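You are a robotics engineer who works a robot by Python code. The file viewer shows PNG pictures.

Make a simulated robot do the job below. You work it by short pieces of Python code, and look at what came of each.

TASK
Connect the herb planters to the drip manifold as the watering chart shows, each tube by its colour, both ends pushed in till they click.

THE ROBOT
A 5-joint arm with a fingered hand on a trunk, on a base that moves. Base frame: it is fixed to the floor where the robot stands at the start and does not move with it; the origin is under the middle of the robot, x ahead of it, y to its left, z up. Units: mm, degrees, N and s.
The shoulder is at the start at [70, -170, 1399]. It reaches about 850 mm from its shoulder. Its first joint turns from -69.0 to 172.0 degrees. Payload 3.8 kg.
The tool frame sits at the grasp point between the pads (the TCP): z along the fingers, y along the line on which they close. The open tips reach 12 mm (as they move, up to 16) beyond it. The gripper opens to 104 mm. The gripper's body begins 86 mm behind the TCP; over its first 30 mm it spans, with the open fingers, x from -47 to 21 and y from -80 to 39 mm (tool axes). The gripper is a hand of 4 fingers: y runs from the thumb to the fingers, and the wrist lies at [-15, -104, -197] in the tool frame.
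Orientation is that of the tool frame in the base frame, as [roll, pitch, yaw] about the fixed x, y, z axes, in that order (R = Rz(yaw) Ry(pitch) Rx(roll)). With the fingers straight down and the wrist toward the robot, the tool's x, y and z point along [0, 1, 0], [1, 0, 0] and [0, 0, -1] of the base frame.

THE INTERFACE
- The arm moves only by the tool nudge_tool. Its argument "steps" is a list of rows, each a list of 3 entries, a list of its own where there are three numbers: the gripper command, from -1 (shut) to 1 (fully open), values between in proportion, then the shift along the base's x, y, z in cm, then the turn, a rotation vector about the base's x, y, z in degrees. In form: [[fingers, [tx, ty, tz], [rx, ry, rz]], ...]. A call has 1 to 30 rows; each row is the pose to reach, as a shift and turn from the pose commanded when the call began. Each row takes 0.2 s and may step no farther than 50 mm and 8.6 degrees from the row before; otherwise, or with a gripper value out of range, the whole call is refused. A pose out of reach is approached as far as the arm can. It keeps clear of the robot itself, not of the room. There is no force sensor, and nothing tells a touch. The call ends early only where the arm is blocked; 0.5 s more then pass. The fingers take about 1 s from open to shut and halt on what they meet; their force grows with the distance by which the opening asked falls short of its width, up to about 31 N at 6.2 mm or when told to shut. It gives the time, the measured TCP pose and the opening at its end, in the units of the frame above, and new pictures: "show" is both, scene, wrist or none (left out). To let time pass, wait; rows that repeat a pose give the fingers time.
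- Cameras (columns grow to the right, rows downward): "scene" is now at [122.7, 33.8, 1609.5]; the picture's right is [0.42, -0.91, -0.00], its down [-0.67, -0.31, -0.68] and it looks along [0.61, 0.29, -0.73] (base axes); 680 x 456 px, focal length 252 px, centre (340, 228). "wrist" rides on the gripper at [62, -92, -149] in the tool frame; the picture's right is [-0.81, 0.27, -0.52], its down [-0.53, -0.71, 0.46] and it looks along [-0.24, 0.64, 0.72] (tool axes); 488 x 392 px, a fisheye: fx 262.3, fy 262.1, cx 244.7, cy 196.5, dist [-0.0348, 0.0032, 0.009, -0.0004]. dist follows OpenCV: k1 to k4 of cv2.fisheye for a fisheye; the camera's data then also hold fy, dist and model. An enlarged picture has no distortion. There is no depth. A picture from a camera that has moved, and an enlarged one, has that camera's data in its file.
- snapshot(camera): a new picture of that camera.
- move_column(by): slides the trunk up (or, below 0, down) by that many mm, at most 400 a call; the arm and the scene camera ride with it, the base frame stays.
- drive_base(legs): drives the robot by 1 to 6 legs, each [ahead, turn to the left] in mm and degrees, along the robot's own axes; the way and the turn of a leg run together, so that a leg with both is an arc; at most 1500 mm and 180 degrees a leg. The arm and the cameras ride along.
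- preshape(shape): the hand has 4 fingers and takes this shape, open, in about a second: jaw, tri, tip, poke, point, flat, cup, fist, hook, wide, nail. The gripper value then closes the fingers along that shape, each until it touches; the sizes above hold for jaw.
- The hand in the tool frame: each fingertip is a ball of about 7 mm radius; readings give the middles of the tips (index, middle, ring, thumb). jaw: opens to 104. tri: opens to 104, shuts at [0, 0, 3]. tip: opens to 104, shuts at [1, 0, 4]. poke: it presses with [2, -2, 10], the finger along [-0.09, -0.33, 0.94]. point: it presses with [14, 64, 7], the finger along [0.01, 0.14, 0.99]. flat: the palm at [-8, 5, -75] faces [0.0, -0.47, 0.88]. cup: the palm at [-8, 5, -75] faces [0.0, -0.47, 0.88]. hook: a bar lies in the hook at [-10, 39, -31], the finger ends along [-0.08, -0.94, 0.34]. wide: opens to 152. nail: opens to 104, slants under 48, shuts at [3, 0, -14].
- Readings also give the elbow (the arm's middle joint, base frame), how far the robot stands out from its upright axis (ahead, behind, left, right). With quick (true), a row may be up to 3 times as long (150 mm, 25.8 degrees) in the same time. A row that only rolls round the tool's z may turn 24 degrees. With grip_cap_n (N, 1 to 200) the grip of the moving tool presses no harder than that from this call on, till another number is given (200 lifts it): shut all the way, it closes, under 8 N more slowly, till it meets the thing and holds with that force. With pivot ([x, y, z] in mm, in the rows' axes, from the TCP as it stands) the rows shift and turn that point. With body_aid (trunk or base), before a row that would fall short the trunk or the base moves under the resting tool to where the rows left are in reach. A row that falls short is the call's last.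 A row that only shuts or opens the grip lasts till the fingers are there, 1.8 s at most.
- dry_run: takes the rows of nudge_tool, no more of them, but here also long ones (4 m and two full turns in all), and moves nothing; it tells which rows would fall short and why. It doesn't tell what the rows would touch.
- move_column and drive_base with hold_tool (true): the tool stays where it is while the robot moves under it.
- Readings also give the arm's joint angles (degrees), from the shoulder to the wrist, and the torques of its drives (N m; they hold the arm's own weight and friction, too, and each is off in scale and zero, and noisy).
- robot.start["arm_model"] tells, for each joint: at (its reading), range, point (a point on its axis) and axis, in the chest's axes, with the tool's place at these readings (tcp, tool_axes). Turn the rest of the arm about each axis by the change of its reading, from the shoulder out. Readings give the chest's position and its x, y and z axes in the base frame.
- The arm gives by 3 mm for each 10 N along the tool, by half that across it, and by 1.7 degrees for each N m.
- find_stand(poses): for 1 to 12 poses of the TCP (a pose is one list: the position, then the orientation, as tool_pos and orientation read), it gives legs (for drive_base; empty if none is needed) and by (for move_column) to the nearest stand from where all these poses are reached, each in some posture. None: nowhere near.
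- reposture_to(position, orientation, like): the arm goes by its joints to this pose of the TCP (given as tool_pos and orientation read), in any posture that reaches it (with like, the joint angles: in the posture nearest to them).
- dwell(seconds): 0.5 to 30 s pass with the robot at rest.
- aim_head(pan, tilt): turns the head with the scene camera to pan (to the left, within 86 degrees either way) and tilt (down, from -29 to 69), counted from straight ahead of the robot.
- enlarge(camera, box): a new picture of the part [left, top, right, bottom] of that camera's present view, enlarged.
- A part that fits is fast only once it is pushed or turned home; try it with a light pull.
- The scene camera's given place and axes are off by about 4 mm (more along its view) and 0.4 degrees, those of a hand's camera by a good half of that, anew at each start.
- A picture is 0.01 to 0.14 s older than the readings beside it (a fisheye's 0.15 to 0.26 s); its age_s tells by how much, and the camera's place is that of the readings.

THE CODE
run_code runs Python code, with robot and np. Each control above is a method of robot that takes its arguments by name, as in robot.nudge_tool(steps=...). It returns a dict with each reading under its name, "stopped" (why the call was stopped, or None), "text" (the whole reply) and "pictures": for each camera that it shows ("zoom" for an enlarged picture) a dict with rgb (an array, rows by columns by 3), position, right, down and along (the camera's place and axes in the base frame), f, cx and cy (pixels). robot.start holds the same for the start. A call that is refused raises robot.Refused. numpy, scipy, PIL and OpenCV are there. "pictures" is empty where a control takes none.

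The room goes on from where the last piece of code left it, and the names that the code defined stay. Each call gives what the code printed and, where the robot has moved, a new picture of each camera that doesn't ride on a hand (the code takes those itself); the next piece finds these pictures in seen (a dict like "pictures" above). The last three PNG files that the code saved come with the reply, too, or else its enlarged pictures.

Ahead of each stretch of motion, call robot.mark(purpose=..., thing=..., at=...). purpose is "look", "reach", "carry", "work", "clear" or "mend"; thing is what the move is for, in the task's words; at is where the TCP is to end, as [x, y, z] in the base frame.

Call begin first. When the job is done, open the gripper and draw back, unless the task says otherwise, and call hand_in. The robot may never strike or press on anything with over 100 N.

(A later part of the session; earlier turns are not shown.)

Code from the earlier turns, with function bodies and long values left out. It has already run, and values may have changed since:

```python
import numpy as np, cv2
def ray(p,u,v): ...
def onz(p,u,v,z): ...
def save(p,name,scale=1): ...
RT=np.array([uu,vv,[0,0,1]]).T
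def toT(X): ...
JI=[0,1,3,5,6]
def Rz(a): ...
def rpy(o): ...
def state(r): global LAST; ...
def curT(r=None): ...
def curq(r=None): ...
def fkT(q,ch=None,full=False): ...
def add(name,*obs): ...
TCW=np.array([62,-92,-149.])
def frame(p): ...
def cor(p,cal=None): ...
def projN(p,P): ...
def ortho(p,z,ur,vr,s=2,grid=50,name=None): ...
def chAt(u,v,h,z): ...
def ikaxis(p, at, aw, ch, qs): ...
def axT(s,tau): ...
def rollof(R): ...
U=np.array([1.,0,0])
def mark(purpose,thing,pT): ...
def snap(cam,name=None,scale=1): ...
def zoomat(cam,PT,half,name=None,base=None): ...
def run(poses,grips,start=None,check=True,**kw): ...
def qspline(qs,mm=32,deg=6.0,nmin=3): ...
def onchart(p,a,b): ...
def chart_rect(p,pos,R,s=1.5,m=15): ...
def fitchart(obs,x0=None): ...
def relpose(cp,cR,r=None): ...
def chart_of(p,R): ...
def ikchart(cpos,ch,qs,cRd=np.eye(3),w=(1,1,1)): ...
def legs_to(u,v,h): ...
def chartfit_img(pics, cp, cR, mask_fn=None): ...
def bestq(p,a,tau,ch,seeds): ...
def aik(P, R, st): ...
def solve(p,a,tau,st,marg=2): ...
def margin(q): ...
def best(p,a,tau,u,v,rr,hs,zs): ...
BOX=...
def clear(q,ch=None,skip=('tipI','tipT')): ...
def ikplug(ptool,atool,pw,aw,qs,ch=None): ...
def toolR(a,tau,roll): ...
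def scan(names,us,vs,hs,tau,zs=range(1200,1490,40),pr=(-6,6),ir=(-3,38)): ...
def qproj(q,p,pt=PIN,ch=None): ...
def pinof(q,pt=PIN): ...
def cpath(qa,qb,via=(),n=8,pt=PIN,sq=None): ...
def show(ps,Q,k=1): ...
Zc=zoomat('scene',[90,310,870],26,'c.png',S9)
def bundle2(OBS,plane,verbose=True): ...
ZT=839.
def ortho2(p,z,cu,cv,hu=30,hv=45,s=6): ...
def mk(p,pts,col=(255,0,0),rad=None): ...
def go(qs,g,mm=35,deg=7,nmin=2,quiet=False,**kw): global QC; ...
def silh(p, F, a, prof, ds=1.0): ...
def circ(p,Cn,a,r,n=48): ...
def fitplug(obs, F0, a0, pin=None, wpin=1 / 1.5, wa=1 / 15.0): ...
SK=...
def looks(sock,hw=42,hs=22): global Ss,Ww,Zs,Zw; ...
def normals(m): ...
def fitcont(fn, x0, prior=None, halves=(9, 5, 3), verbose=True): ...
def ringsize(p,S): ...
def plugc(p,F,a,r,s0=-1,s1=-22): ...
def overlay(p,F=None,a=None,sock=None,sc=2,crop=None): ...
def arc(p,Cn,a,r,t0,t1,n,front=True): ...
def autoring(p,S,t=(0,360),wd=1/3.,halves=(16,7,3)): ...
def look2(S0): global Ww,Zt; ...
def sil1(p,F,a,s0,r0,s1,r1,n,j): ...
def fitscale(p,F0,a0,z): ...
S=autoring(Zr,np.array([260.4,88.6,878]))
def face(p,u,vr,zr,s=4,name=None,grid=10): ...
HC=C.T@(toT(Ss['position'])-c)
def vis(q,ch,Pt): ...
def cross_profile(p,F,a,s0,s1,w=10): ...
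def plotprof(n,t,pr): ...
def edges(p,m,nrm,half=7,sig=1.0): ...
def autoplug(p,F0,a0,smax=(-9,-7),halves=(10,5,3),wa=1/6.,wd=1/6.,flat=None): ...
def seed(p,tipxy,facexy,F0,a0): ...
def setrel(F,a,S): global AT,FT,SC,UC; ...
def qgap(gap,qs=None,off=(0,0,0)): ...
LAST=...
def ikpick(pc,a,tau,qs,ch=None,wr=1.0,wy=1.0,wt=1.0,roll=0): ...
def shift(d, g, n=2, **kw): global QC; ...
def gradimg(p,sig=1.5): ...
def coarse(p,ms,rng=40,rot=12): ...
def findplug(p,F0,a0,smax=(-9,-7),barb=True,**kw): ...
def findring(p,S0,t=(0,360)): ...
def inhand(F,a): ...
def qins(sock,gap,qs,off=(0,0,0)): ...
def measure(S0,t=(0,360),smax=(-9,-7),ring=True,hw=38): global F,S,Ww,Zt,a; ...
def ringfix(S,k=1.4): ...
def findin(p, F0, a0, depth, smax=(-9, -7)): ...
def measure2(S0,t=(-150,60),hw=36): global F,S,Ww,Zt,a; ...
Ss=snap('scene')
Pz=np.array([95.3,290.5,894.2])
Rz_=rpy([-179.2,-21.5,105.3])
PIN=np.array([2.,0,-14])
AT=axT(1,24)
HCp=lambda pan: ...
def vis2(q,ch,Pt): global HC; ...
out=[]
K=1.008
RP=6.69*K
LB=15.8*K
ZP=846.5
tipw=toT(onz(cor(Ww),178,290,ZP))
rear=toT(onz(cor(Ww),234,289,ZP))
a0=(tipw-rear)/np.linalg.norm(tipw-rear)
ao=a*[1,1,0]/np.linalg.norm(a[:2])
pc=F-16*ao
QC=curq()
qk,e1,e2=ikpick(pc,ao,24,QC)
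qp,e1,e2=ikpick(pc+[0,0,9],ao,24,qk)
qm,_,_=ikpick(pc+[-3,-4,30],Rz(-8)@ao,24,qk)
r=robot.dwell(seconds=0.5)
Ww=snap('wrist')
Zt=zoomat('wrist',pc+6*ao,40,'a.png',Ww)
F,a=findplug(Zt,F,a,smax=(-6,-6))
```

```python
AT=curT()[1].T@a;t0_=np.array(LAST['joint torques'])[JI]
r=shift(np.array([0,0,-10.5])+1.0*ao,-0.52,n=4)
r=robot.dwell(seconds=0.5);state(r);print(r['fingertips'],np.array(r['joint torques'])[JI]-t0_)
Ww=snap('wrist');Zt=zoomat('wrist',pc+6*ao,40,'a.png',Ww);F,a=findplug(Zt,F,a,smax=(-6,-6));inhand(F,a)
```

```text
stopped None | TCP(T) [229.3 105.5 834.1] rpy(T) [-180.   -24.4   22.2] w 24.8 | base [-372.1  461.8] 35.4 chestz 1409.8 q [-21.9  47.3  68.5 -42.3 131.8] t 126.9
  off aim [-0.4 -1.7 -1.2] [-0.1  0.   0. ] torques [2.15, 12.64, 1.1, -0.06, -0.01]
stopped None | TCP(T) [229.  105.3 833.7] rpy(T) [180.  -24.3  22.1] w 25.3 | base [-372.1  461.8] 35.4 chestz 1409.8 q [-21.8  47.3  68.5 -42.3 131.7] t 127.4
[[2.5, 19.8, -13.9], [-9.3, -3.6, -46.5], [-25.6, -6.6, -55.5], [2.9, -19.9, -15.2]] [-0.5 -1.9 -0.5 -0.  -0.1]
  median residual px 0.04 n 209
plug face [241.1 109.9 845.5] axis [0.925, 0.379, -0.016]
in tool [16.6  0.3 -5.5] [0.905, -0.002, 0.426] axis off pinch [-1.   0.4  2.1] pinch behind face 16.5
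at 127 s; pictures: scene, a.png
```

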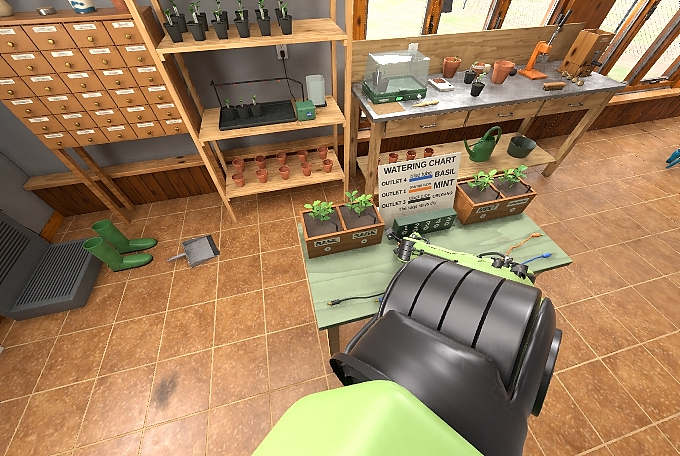

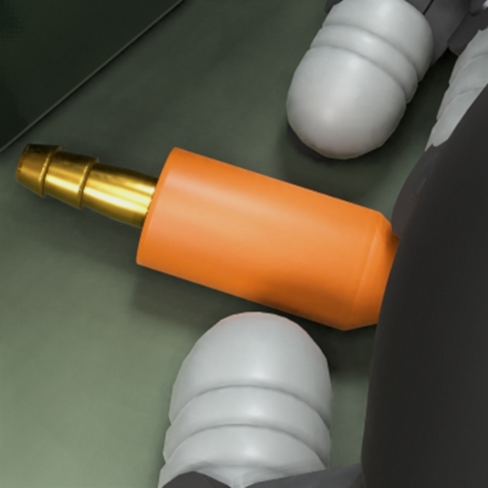

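```python
r=robot.nudge_tool(steps=[[-1,[0,0,0],[0,0,0]]],grip_cap_n=5);state(r);print(r['fingertips'])
r=robot.dwell(seconds=0.6);state(r);print(r['fingertips'],np.array(r['joint torques'])[JI]-t0_)
Ww=snap('wrist');Zt=zoomat('wrist',pc+6*ao,40,'a.png',Ww);F,a=findplug(Zt,F,a,smax=(-6,-6));inhand(F,a)
```

```text
stopped None | TCP(T) [228.8 105.5 833.6] rpy(T) [180.  -24.3  22.1] w 13.8 | base [-372.1  461.8] 35.4 chestz 1409.7 q [-21.9  47.3  68.5 -42.4 131.7] t 128.1
[[4.5, 11.8, -13.7], [-7.7, -4.1, -46.7], [-25.6, -6.6, -55.5], [3.3, -14.6, -14.3]]
stopped None | TCP(T) [230.1 105.3 833.4] rpy(T) [180.  -24.3  22.1] w 9.8 | base [-372.1  461.8] 35.4 chestz 1409.7 q [-21.8  47.3  68.5 -42.3 131.7] t 128.7
[[3.5, 10.4, -14.1], [-8.3, -3.5, -49.9], [-24.3, -6.7, -58.2], [2.4, -14.4, -16.2]] [ 1.1 -0.3 -1.   0.1 -0.1]
  median residual px 0.04 n 209
plug face [241.3 110.4 845.6] axis [0.922, 0.388, -0.018]
in tool [16.2 -0.5 -6.1] [0.904, -0.012, 0.428] axis off pinch [-1.1  1.7  2.3] pinch behind face 15.9
at 129 s; pictures: scene, a.png
```

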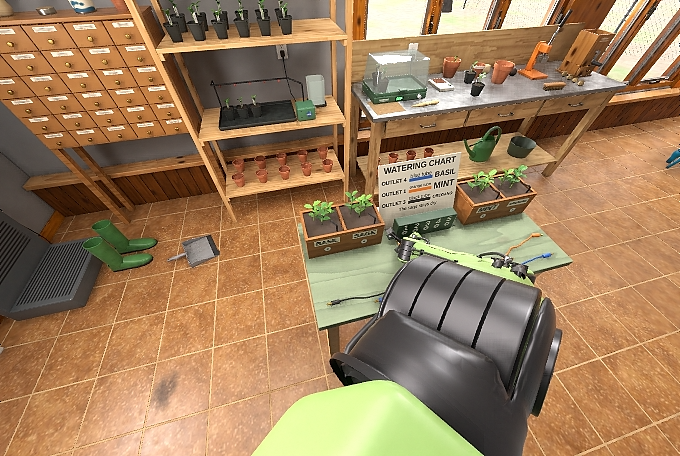

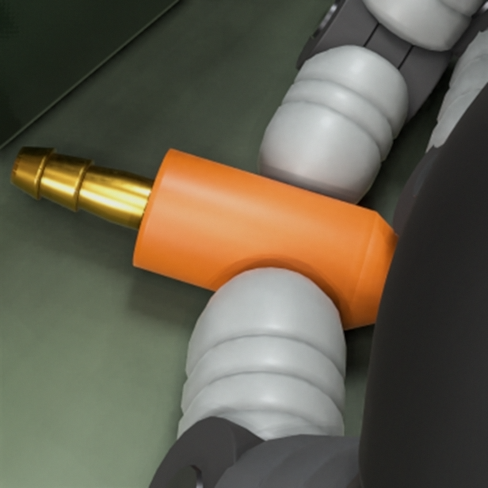

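```python
r=shift(np.array([0,0,-3.]),-1,n=3)
r=robot.dwell(seconds=0.5);state(r);print(r['fingertips'],np.array(r['joint torques'])[JI]-t0_)
Ww=snap('wrist');Zt=zoomat('wrist',pc+6*ao,40,'a.png',Ww);F,a=findplug(Zt,F,a,smax=(-6,-6));FT,AT=inhand(F,a)
```

```text
stopped None | TCP(T) [230.1 105.6 833. ] rpy(T) [-179.8  -24.3   22.2] w 8.7 | base [-372.1  461.8] 35.4 chestz 1409.5 q [-21.6  47.1  68.1 -42.1 131.4] t 129.5
  off aim [ 0.6 -2.   1.6] [-0.2  0.   0.1] torques [0.84, 11.35, 2.19, 0.04, 0.02]
stopped None | TCP(T) [230.1 105.7 832.9] rpy(T) [-179.8  -24.3   22.2] w 9.2 | base [-372.1  461.8] 35.4 chestz 1409.5 q [-21.5  47.1  68.  -42.  131.4] t 130.0
[[3.5, 10.4, -14.1], [-8.3, -3.7, -56.9], [-24.9, -5.1, -64.6], [3.2, -12.8, -16.0]] [-0.3 -2.9 -0.6  0.1 -0.1]
  median residual px 0.03 n 209
plug face [241.5 111.1 845.1] axis [0.919, 0.394, -0.016]
in tool [16.5 -0.7 -6. ] [0.905, -0.015, 0.426] axis off pinch [-1.1  0.8  2.4] pinch behind face 15.7
at 130 s; pictures: scene, a.png
```

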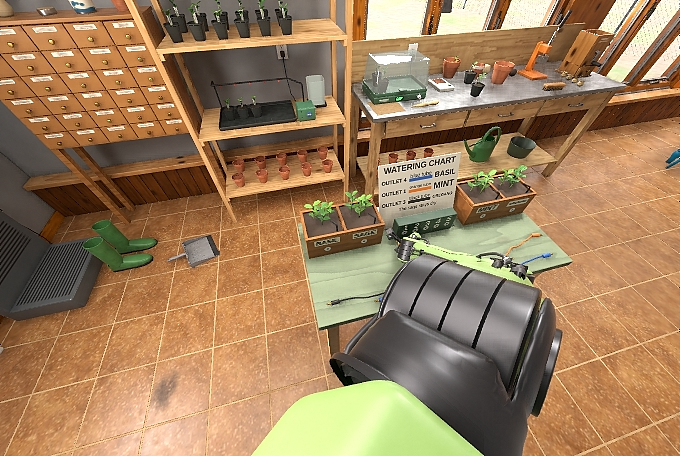

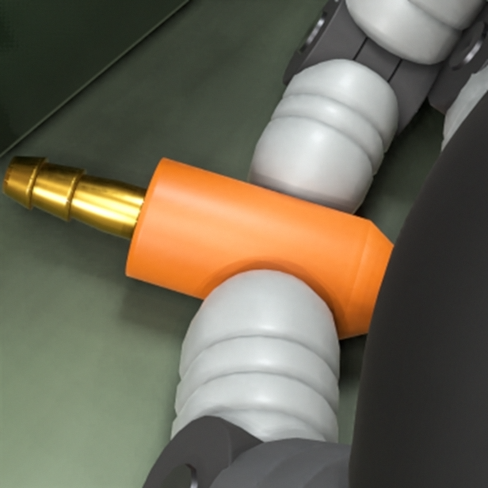

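```python
QC=curq();SK['o1']=np.array([259.8,88.3,878.5])
qi=qins(SK['o1'],7,QC,off=(0,0,1.5));ql,_=ikplug(PIN,AT,pinof(QC)+[-4,-2,18],fkT(QC)[1]@AT,QC)
mark('carry','orange tube, left end, to outlet 1',fkT(qins(SK['o1'],-LB,qi))[0])
r=go([ql,qi],-1,mm=10,deg=5)
r=robot.dwell(seconds=0.5);state(r);print(r['fingertips'],r['joint torques'])
measure(SK['o1']);save(Zt,'b.png')
```

```text
8 rows; least clearance (4.7, 'th', 'table') at row 0 [231.7 107.8 836.7]
stopped None | TCP(T) [224.   87.3 863.9] rpy(T) [175.3 -25.    1.2] w 8.4 | base [-372.1  461.8] 35.4 chestz 1410.4 q [-17.1  47.   72.8 -67.5 143.5] t 131.9
  off aim [-0.5  0.4 -3.7] [0.2 0.2 0.1] torques [3.5, 13.43, 1.97, -0.25, 0.11]
stopped None | TCP(T) [224.   87.2 863.7] rpy(T) [175.3 -25.    1.2] w 8.4 | base [-372.1  461.8] 35.4 chestz 1410.3 q [-17.1  47.   72.7 -67.5 143.4] t 132.4
[[3.5, 10.4, -14.1], [-8.3, -3.7, -56.9], [-24.9, -5.1, -64.6], [2.5, -13.2, -15.7]] [3.28, 13.83, 0.11, 2.51, 0.03, -0.15, 0.01]
  median residual px 0.08 n 209
plug face [237.2  87.9 871.7] axis [0.978, 0.057, -0.202]
  median residual px 0.24 n 93
ring [260.5  87.7 877.9]
in tool [15.4 -0.3 -1.7] [0.802, -0.084, 0.592] axis off pinch [-1.8  2.6  2.8] pinch behind face 17.7
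tip to socket [ 7.7 -1.1  9.4]
at 132 s; pictures: scene, a.png, b.png
```

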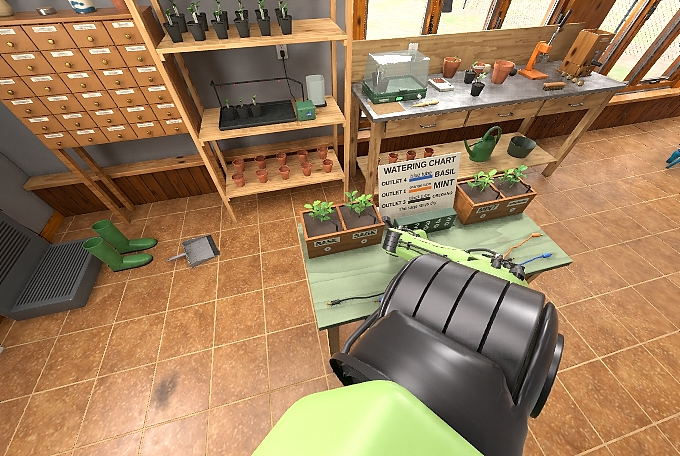

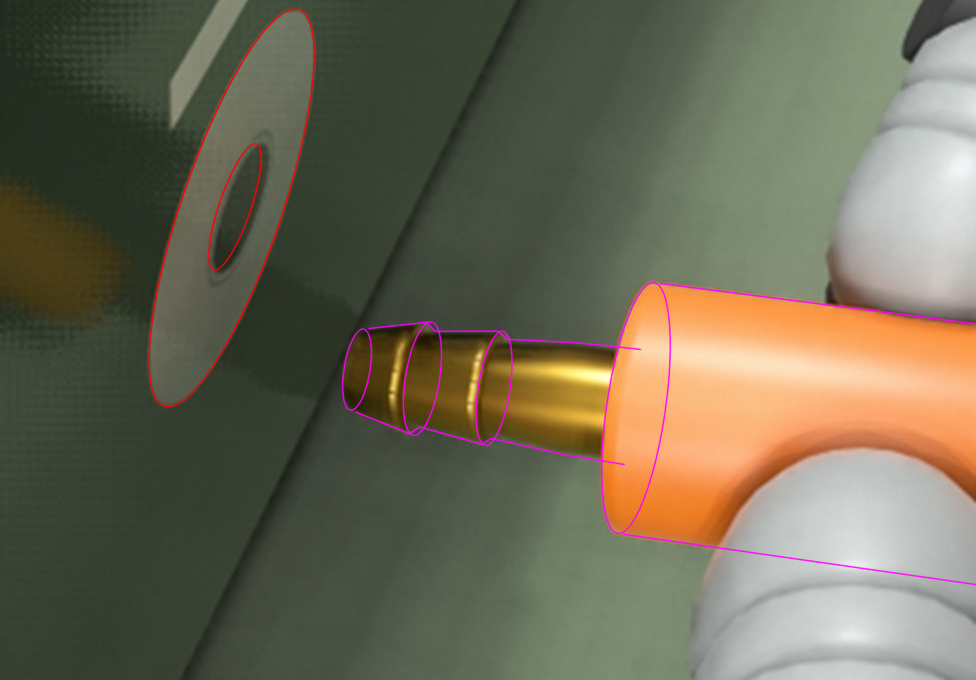

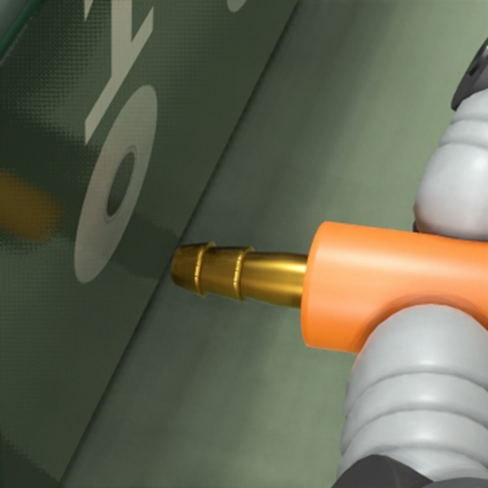

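```python
QC=curq();setrel(F,a,S)
q=qgap(6);print(q,clear(q))
r=go([q],-1,mm=5,deg=3,grip_cap_n=9)
r=robot.dwell(seconds=0.7);state(r);print(r['fingertips'],r['joint torques'])
measure(S);save(Zt,'b.png')
```

```text
in tool [15.4 -0.3 -1.7] [0.802, -0.084, 0.592] tip to socket [ 7.7 -1.1  9.4]
[-22.5  48.6  75.4 -59.9 160.7] (29.1, 'th', 'man')
6 rows; least clearance (29.0, 'th', 'man') at row 4 [228.4  87.  869.2]
stopped None | TCP(T) [227.7  88.9 868.8] rpy(T) [-174.4  -36.    -8.3] w 6.6 | base [-372.1  461.8] 35.4 chestz 1410.3 q [-22.6  48.6  75.9 -60.4 161. ] t 134.3
  off aim [-0.7  1.4 -0.9] [-0.  -0.1 -0.2] torques [2.59, 13.21, 1.63, -0.08, 0.04]
stopped None | TCP(T) [228.2  89.9 869. ] rpy(T) [-174.4  -35.9   -8.3] w 6.6 | base [-372.1  461.8] 35.4 chestz 1410.3 q [-22.5  48.6  75.6 -60.2 160.8] t 135.0
[[3.6, 9.0, -13.3], [-7.6, -2.5, -55.2], [-24.9, -5.1, -64.6], [2.5, -13.2, -15.7]] [2.94, 13.11, 0.67, 2.09, -0.04, -0.1, 0.03]
  median residual px 0.11 n 209
plug face [238.5  87.5 879.4] axis [1.0, 0.011, 0.018]
  median residual px 0.13 n 93
ring [260.7  86.8 879.3]
in tool [14.6  0.7 -2.3] [0.811, -0.099, 0.577] axis off pinch [-1.5  4.4  2.9] pinch behind face 16.1
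tip to socket [ 6.3 -0.9 -0.3]
at 135 s; pictures: scene, a.png, b.png
```

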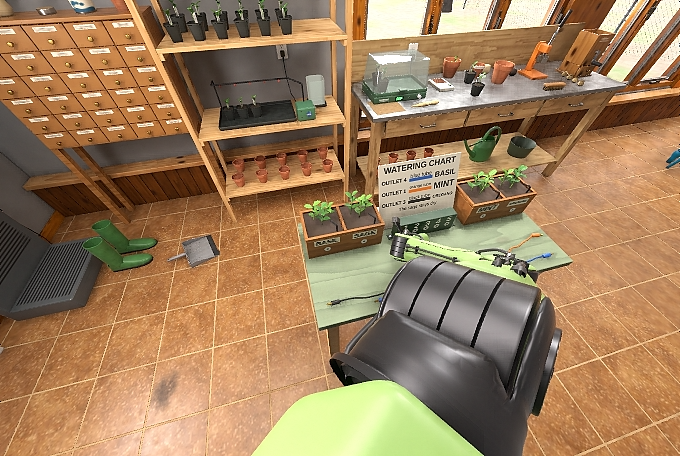

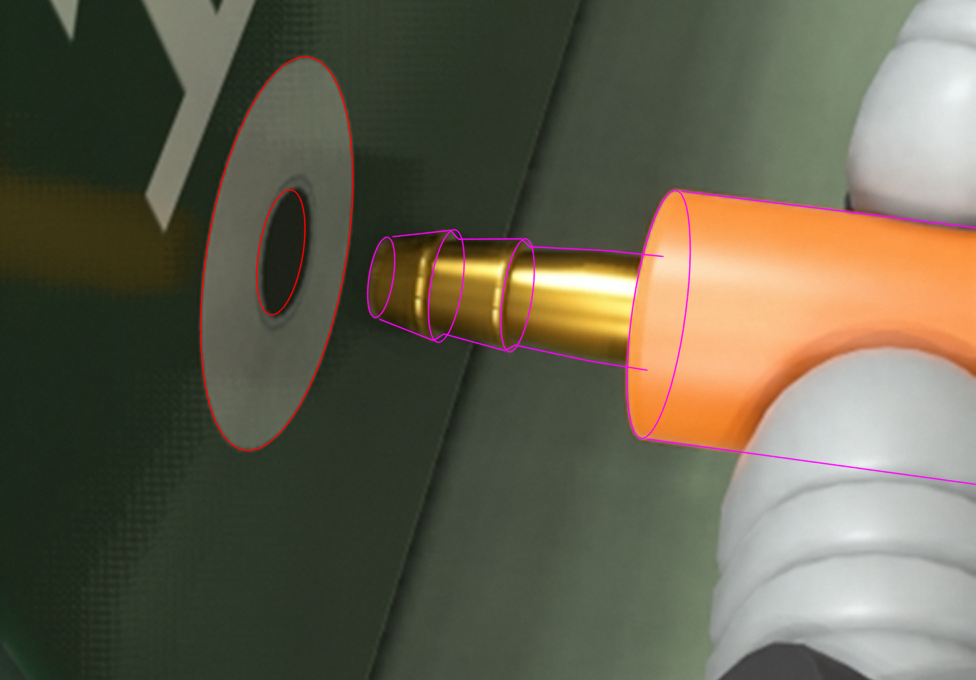

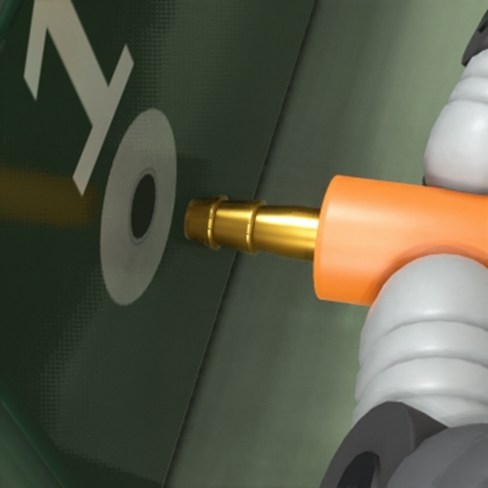

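```python
QC=curq();setrel(F,a,S);t0_=np.array(LAST['joint torques'])[JI]
mark('work','orange tube, left end, into outlet 1',fkT(qgap(-LB))[0])
r=go([qgap(3),qgap(-1.5)],-1,mm=2,deg=2)
r=robot.dwell(seconds=0.5);state(r);print(r['fingertips'],np.array(r['joint torques'])[JI]-t0_)
measure2(S)
```

```text
in tool [14.6  0.7 -2.3] [0.811, -0.099, 0.577] tip to socket [ 6.3 -0.9 -0.3]
7 rows; least clearance (20.9, 'th', 'man') at row 6 [235.8  86.7 870.4]
stopped None | TCP(T) [236.7  87.4 869.5] rpy(T) [-175.9  -35.    -8. ] w 6.6 | base [-372.1  461.8] 35.4 chestz 1410.4 q [-19.7  48.   73.5 -61.3 157.9] t 136.6
  off aim [ 0.8  0.7 -0.9] [0.1 0.  0.1] torques [3.1, 13.96, 2.02, -0.08, 0.01]
stopped None | TCP(T) [236.4  87.2 869.6] rpy(T) [-176.   -35.    -7.9] w 6.6 | base [-372.1  461.8] 35.4 chestz 1410.3 q [-19.7  48.   73.5 -61.3 158. ] t 137.1
[[4.1, 10.5, -13.1], [-7.6, -2.5, -55.2], [-24.9, -5.1, -64.6], [2.5, -13.2, -15.7]] [-0.6  1.   0.2 -0.   0. ]
  median residual px 0.05 n 153
plug face [246.4  88.1 878.7] axis [1.0, 0.004, 0.004]
  median residual px 0.18 n 93
ring [260.4  87.8 878.2]
in tool [13.2 -2.4 -1.6] [0.813, -0.101, 0.573] axis off pinch [-2.7  0.5  3.9] pinch behind face 15.5
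face to socket [14.  -0.3 -0.5] tip to socket [-1.9 -0.4 -0.6]
at 137 s; pictures: scene, a.png, b.png
```

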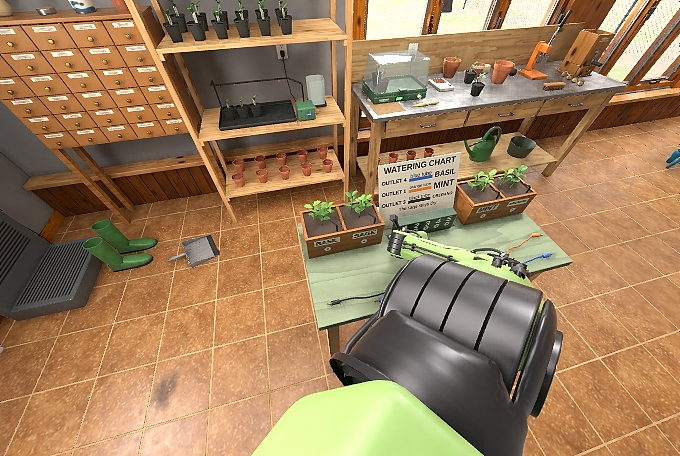

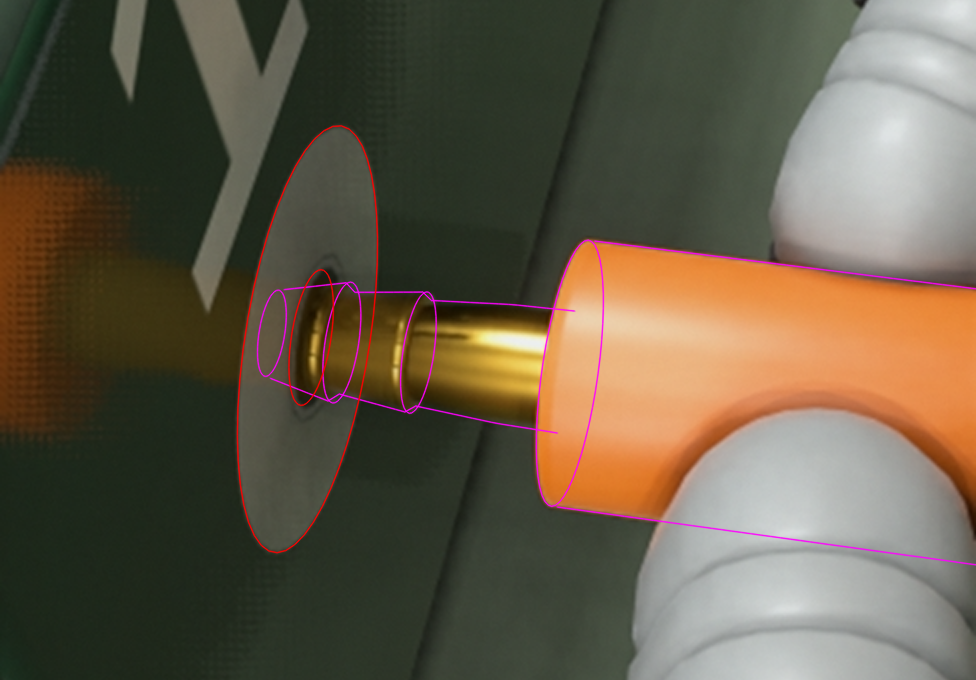

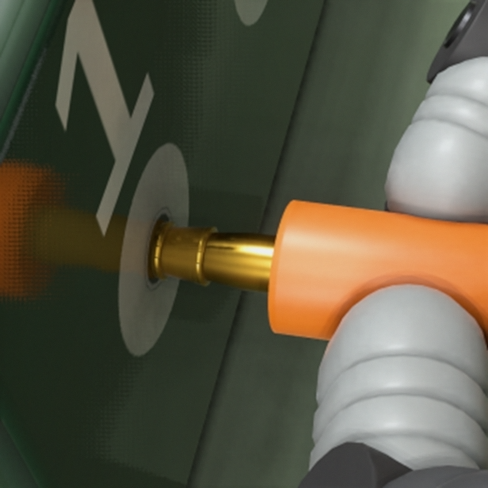

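```python
def push(d,g=-1,mm=2.5,off=(0,0,0),**kw):
    P,R=fkT(QC);q,e=ikplug(FT,AT,P+R@FT+d*U+np.array(off,float),R@AT,QC)
    return go([q],g,mm=mm,deg=2,quiet=True,**kw)
def force(r):
    # force on the plug's tip from the change of the joint torques
    dt=np.array(r['joint torques'])[JI]-t0_;q=curq();J=np.array([(pinof(q+np.eye(5)[i]*0.1,FT)-pinof(q,FT))/np.radians(0.1)/1000 for i in range(5)])
    w=np.array([1/.5,1/.7,1/.3,1/.06,1/.06]);f=np.linalg.lstsq(J*w[:,None],dt*w,rcond=None)[0];print('  push force (N)',f,'dtorque',dt);return f
r=push(9,grip_cap_n=14)
r=robot.dwell(seconds=0.5);state(r);print(r['fingertips']);force(r)
measure2(S)
```

```text
stopped None | TCP(T) [244.3  89.3 870.2] rpy(T) [-175.9  -35.1   -8. ] w 6.5 | base [-372.1  461.8] 35.4 chestz 1410.2 q [-17.9  47.7  71.8 -60.8 156.6] t 138.6
  off aim [-0.7  2.6 -0.2] [ 0.  -0.1  0.1] torques [4.34, 14.71, 1.95, 0.24, 0.13]
stopped None | TCP(T) [244.4  89.3 870.1] rpy(T) [-175.9  -35.1   -8. ] w 6.5 | base [-372.1  461.8] 35.4 chestz 1410.2 q [-17.9  47.7  71.7 -60.8 156.6] t 139.1
[[3.9, 8.9, -14.5], [-8.1, -2.6, -59.2], [-25.0, -4.2, -66.5], [2.1, -13.1, -15.2]]
  push force (N) [ 3.4 -1.   1.1] dtorque [1.  2.2 0.3 0.3 0.1]
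  median residual px 0.03 n 153
plug face [253.7  89.6 879.3] axis [1.0, -0.012, -0.007]
  median residual px 0.28 n 93
ring [260.8  89.1 878.3]
in tool [12.8 -1.7 -2.1] [0.807, -0.085, 0.584] axis off pinch [-2.6  1.7  3.8] pinch behind face 15.3
face to socket [ 7.1 -0.6 -1. ] tip to socket [-8.8 -0.4 -0.9]
at 139 s; pictures: scene, a.png, b.png
```

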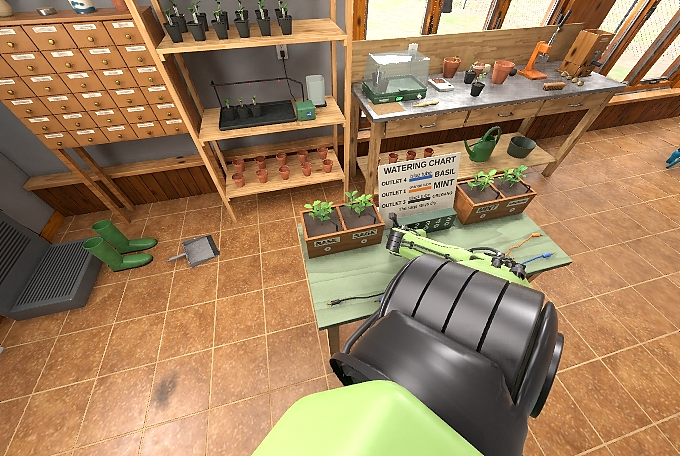

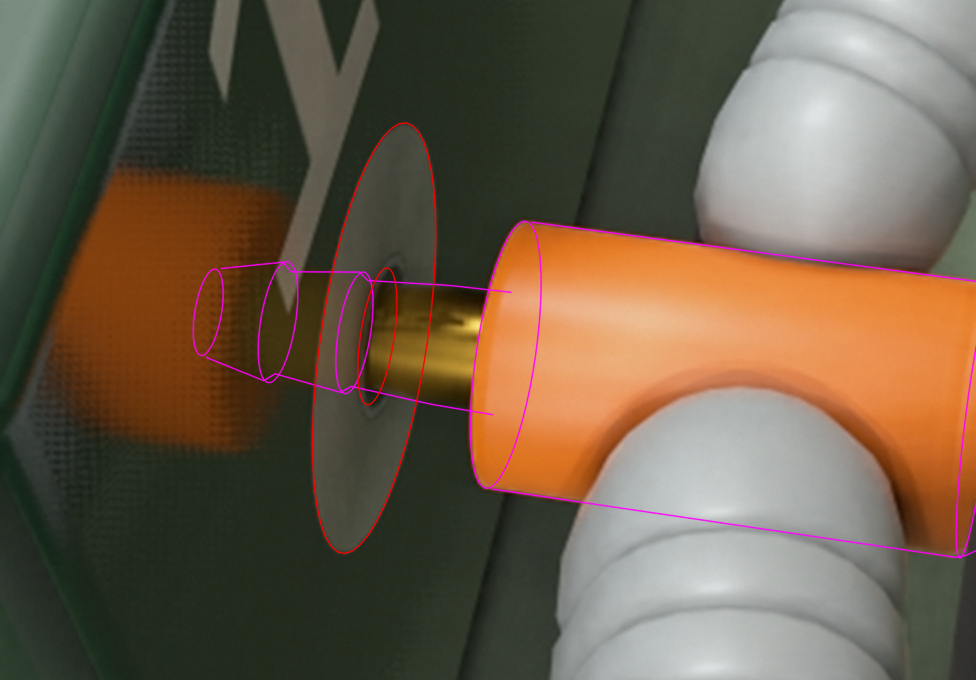

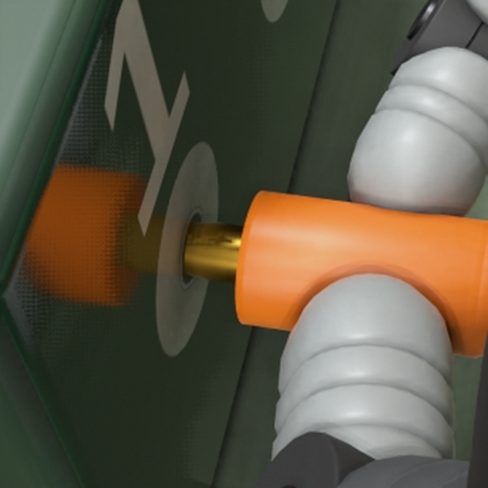

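```python
r=push(9,grip_cap_n=18)
r=robot.dwell(seconds=0.5);state(r);print(r['fingertips']);force(r)
measure2(S)
```

```text
stopped None | TCP(T) [248.5  87.6 870.4] rpy(T) [-175.9  -35.1   -8. ] w 6.5 | base [-372.2  461.7] 35.4 chestz 1408.8 q [-16.4  47.5  70.2 -60.3 155.4] t 140.3
  off aim [-4.6 -0.8 -0.2] [-0.  -0.1  0.1] torques [6.54, 18.76, 2.34, 0.84, 0.36]
stopped None | TCP(T) [248.5  87.6 870.4] rpy(T) [-175.9  -35.1   -8. ] w 6.5 | base [-372.2  461.8] 35.4 chestz 1408.8 q [-16.4  47.5  70.2 -60.3 155.4] t 140.8
[[4.3, 9.5, -13.1], [-8.1, -2.6, -59.2], [-25.0, -4.2, -66.5], [1.1, -13.8, -15.3]]
  push force (N) [10.1 -2.9  2.6] dtorque [3.2 6.  0.9 0.9 0.3]
  median residual px 0.12 n 153
plug face [256.4  87.7 879.9] axis [1.0, 0.01, -0.005]
  median residual px 0.25 n 93
ring [260.8  87.5 879.3]
in tool [11.8 -1.4 -3.2] [0.806, -0.107, 0.582] axis off pinch [-1.9  2.2  3. ] pinch behind face 13.7
face to socket [ 4.4 -0.2 -0.7] tip to socket [-11.5  -0.3  -0.6]
at 141 s; pictures: scene, a.png, b.png
```

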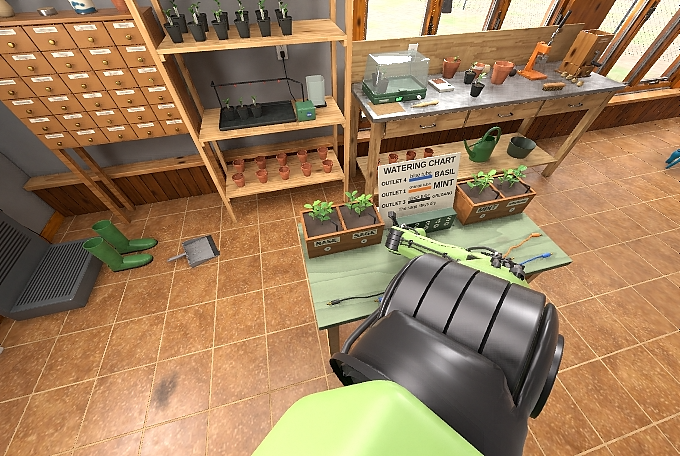

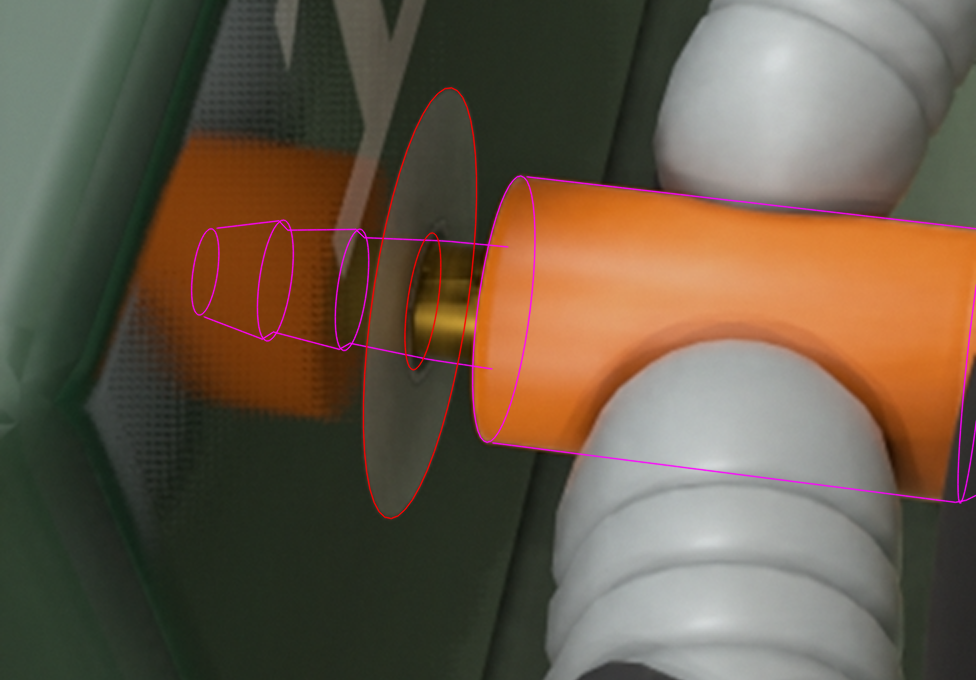

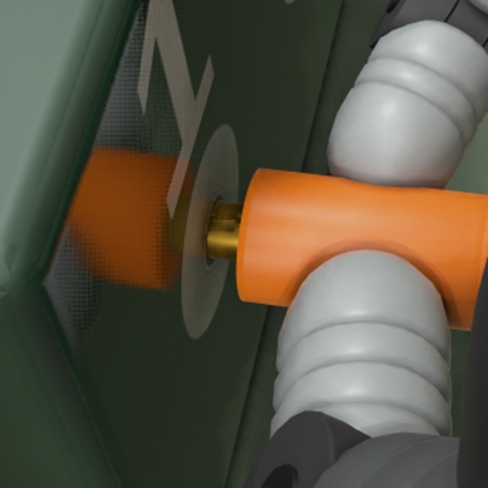

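```python
r=push(4.5,grip_cap_n=26,mm=1.5)
r=robot.dwell(seconds=0.5);state(r);print(r['fingertips']);force(r)
measure2(S)
```

```text
stopped None | TCP(T) [252.9  89.  869.2] rpy(T) [-175.9  -35.1   -7.9] w 6.3 | base [-372.1  461.8] 35.4 chestz 1408.8 q [-15.5  47.3  69.3 -59.9 154.7] t 141.8
  off aim [-5.1  0.6 -0.9] [-0.   0.   0.2] torques [6.7, 19.9, 2.73, 0.54, 0.34]
stopped None | TCP(T) [252.9  89.  869.3] rpy(T) [-175.9  -35.1   -7.9] w 6.2 | base [-372.1  461.8] 35.4 chestz 1408.8 q [-15.6  47.3  69.4 -60.  154.7] t 142.3
[[4.3, 9.5, -13.1], [-8.1, -2.6, -59.2], [-25.0, -4.2, -66.5], [1.1, -13.8, -15.3]]
  push force (N) [10.5 -4.8  4.5] dtorque [3.6 7.7 0.4 0.7 0.4]
  median residual px 0.06 n 153
plug face [260.5  89.3 880.1] axis [1.0, -0.004, 0.006]
  median residual px 0.26 n 93
ring [260.8  88.7 878.9]
in tool [12.3 -1.6 -4.4] [0.814, -0.092, 0.573] axis off pinch [-1.3  1.8  2.1] pinch behind face 13.4
face to socket [ 0.3 -0.6 -1.2] tip to socket [-15.6  -0.5  -1.3]
at 142 s; pictures: scene, a.png, b.png
```

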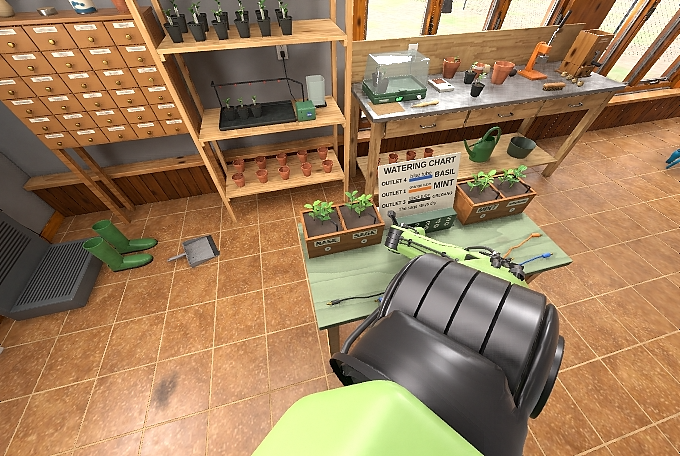

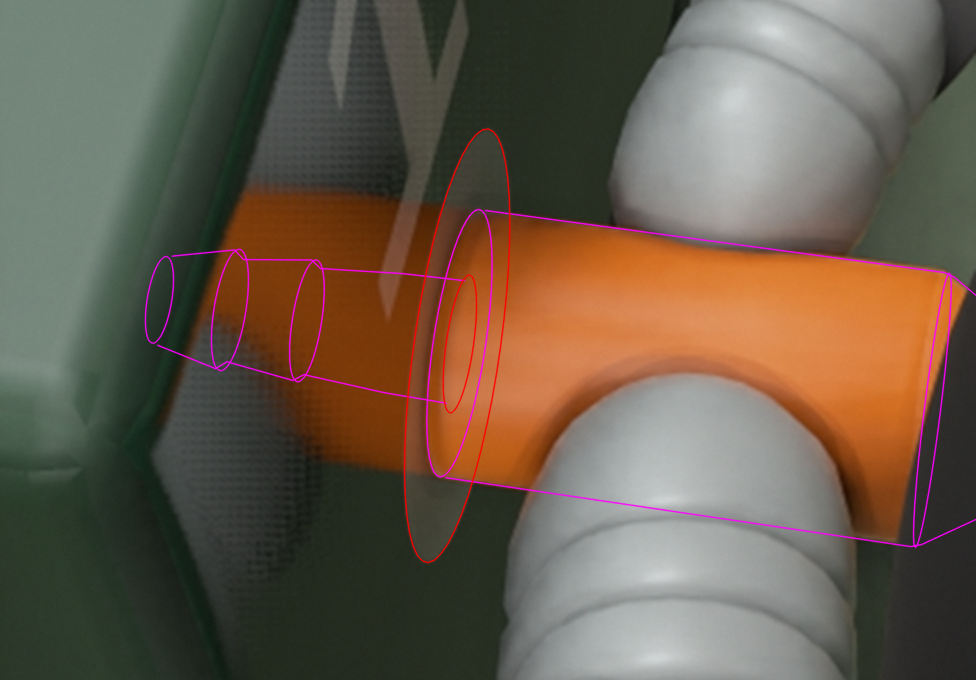

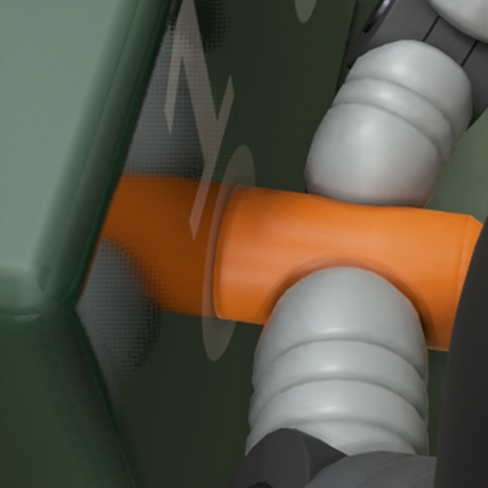

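```python
r=push(-7.5,mm=2.5)
r=robot.dwell(seconds=0.5);state(r);force(r)
measure2(S)
```

```text
stopped None | TCP(T) [251.5  88.1 870.3] rpy(T) [-176.   -35.1   -7.8] w 5.4 | base [-372.   461.9] 35.4 chestz 1408.8 q [-16.4  47.6  70.3 -60.2 155.4] t 143.3
  off aim [ 0.8 -0.6  0.3] [-0.   0.   0.2] torques [3.38, 16.13, 2.37, -0.41, 0.25]
stopped None | TCP(T) [251.5  88.1 870.3] rpy(T) [-176.   -35.1   -7.8] w 5.4 | base [-372.1  461.8] 35.4 chestz 1408.8 q [-16.4  47.5  70.2 -60.2 155.3] t 143.8
  push force (N) [-0.3 -1.1  5.7] dtorque [ 0.9  2.6  0.2 -0.3  0.2]
  median residual px 0.15 n 153
plug face [262.1  88.8 879.2] axis [0.992, 0.061, 0.109]
  median residual px 0.2 n 93
ring [260.7  87.9 877.8]
in tool [13.7 -2.2 -1.2] [0.86, -0.161, 0.484] axis off pinch [-2.5  2.4  5.2] pinch behind face 15.3
face to socket [-1.4 -0.9 -1.5] tip to socket [-17.2  -1.8  -3.2]
at 144 s; pictures: scene, a.png, b.png
```

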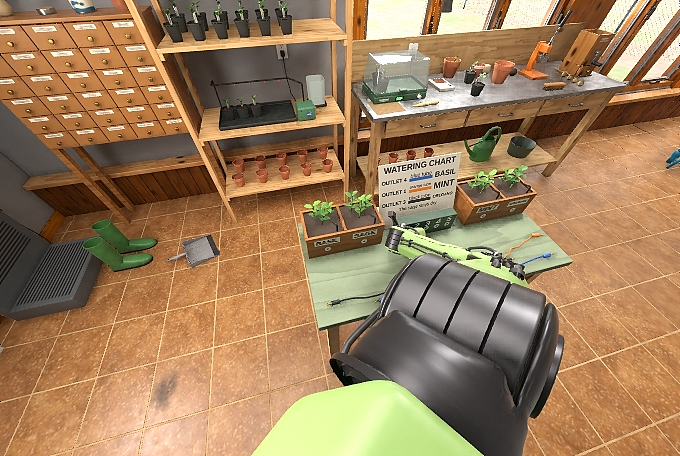

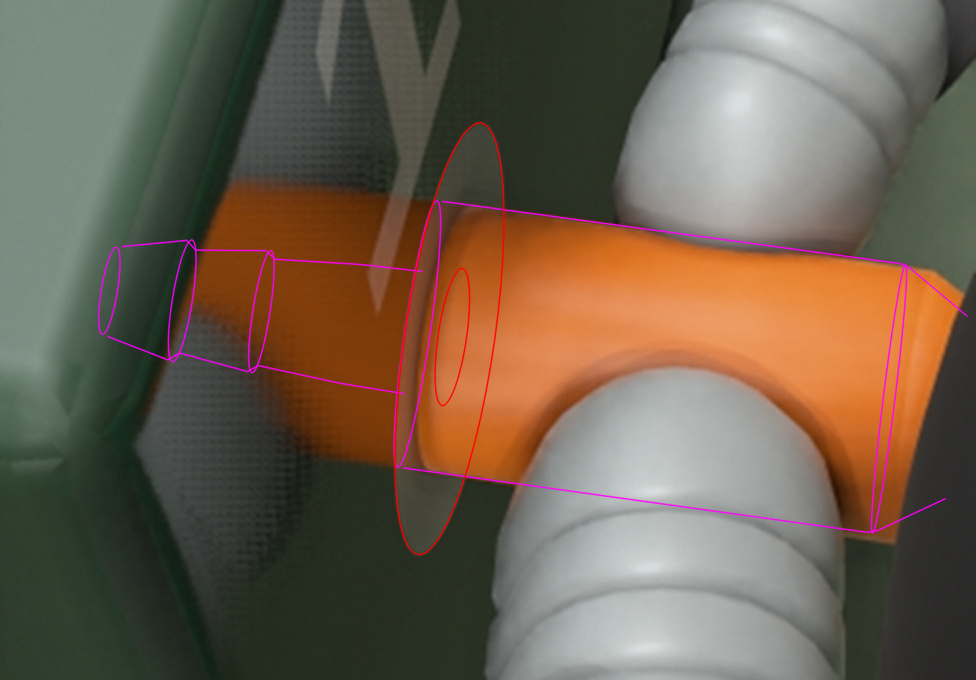

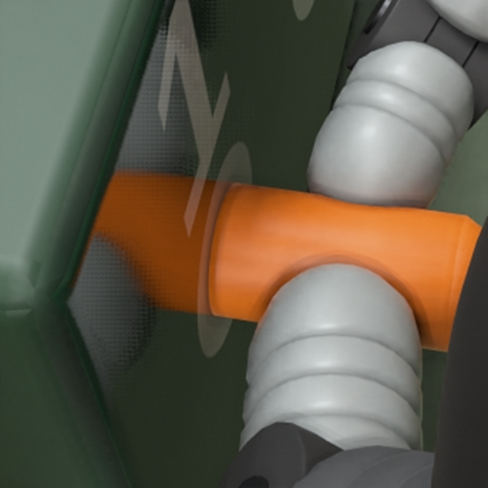

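```python
r=push(-3,mm=1.5)
r=robot.dwell(seconds=0.5);state(r);force(r)
Ww=snap('wrist');Zt=zoomat('wrist',S-[8,0,0],36,'b.png',Ww)
```

```text
stopped None | TCP(T) [250.1  87.2 869.2] rpy(T) [-176.   -35.1   -7.7] w 4.8 | base [-372.1  461.8] 35.4 chestz 1409.3 q [-16.8  47.6  70.7 -60.3 155.6] t 144.5
  off aim [ 3.2 -0.6  0.4] [-0.  -0.1  0.3] torques [1.13, 14.17, 1.47, -0.92, 0.17]
stopped None | TCP(T) [250.1  87.2 869.2] rpy(T) [-176.   -35.1   -7.8] w 4.8 | base [-372.1  461.8] 35.4 chestz 1409.4 q [-16.8  47.6  70.6 -60.3 155.6] t 145.0
  push force (N) [-2.5 -2.3  2.1] dtorque [-0.7 -0.1 -1.2 -0.8  0.1]
at 145 s; pictures: scene, b.png
```

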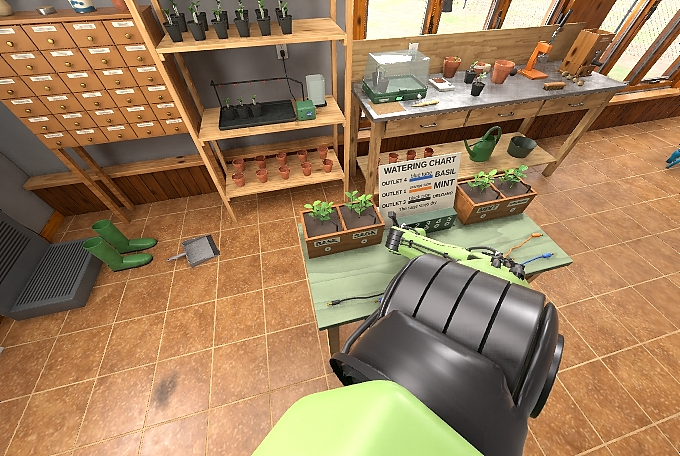

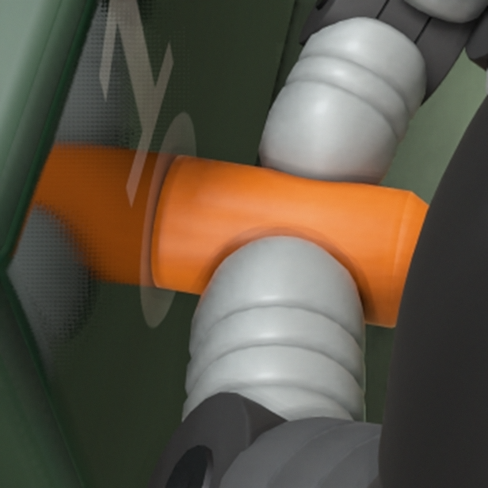

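```python
p0=pinof(curq());tgt=np.array([170,130,1010.])
mark('clear','orange tube, left end',tgt)
r=push(3,g=-0.5,mm=1.5)
QC=curq()
q1=qproj(QC,p0+[-8,0,28]);qe=qproj(QC*0.6+0.4*np.array([10,30,90,-95,90.]),tgt);print(qe)
r=go([q1]+cpath(q1,qe,n=3)[1:],-0.5,mm=30,deg=7)
Ww=snap('wrist','w.png',2);ortho(Ww,ZT+4,(0,330),(-470,470),1.2,name='c.png');
```

```text
stopped None | TCP(T) [250.3  88.8 868.7] rpy(T) [-175.9  -35.1   -8. ] w 26.7 | base [-372.1  461.8] 35.4 chestz 1408.9 q [-16.2  47.4  70.  -60.2 155.3] t 146.8
  off aim [-1.1  1.1 -0.3] [ 0.  -0.1  0.1] torques [2.43, 14.31, 2.14, 0.01, 0.16]
[ -21.3   55.9  105.8 -114.7  125.1]
9 rows; least clearance (12.1, 'th', 'man') at row 0 [245.3  85.8 884.9]
stopped None | TCP(T) [ 169.4  131.  1015.4] rpy(T) [154.5  -5.1   9.8] w 26.8 | base [-372.1  461.8] 35.4 chestz 1408.8 q [ -21.4   56.1  106.  -114.9  125.5] t 149.2
  off aim [ 0.3 -0.4  2.3] [ 0.1 -0.3 -0.2] torques [4.04, 12.55, 2.72, -0.26, 0.11]
at 149 s; pictures: scene, w.png, c.png
```

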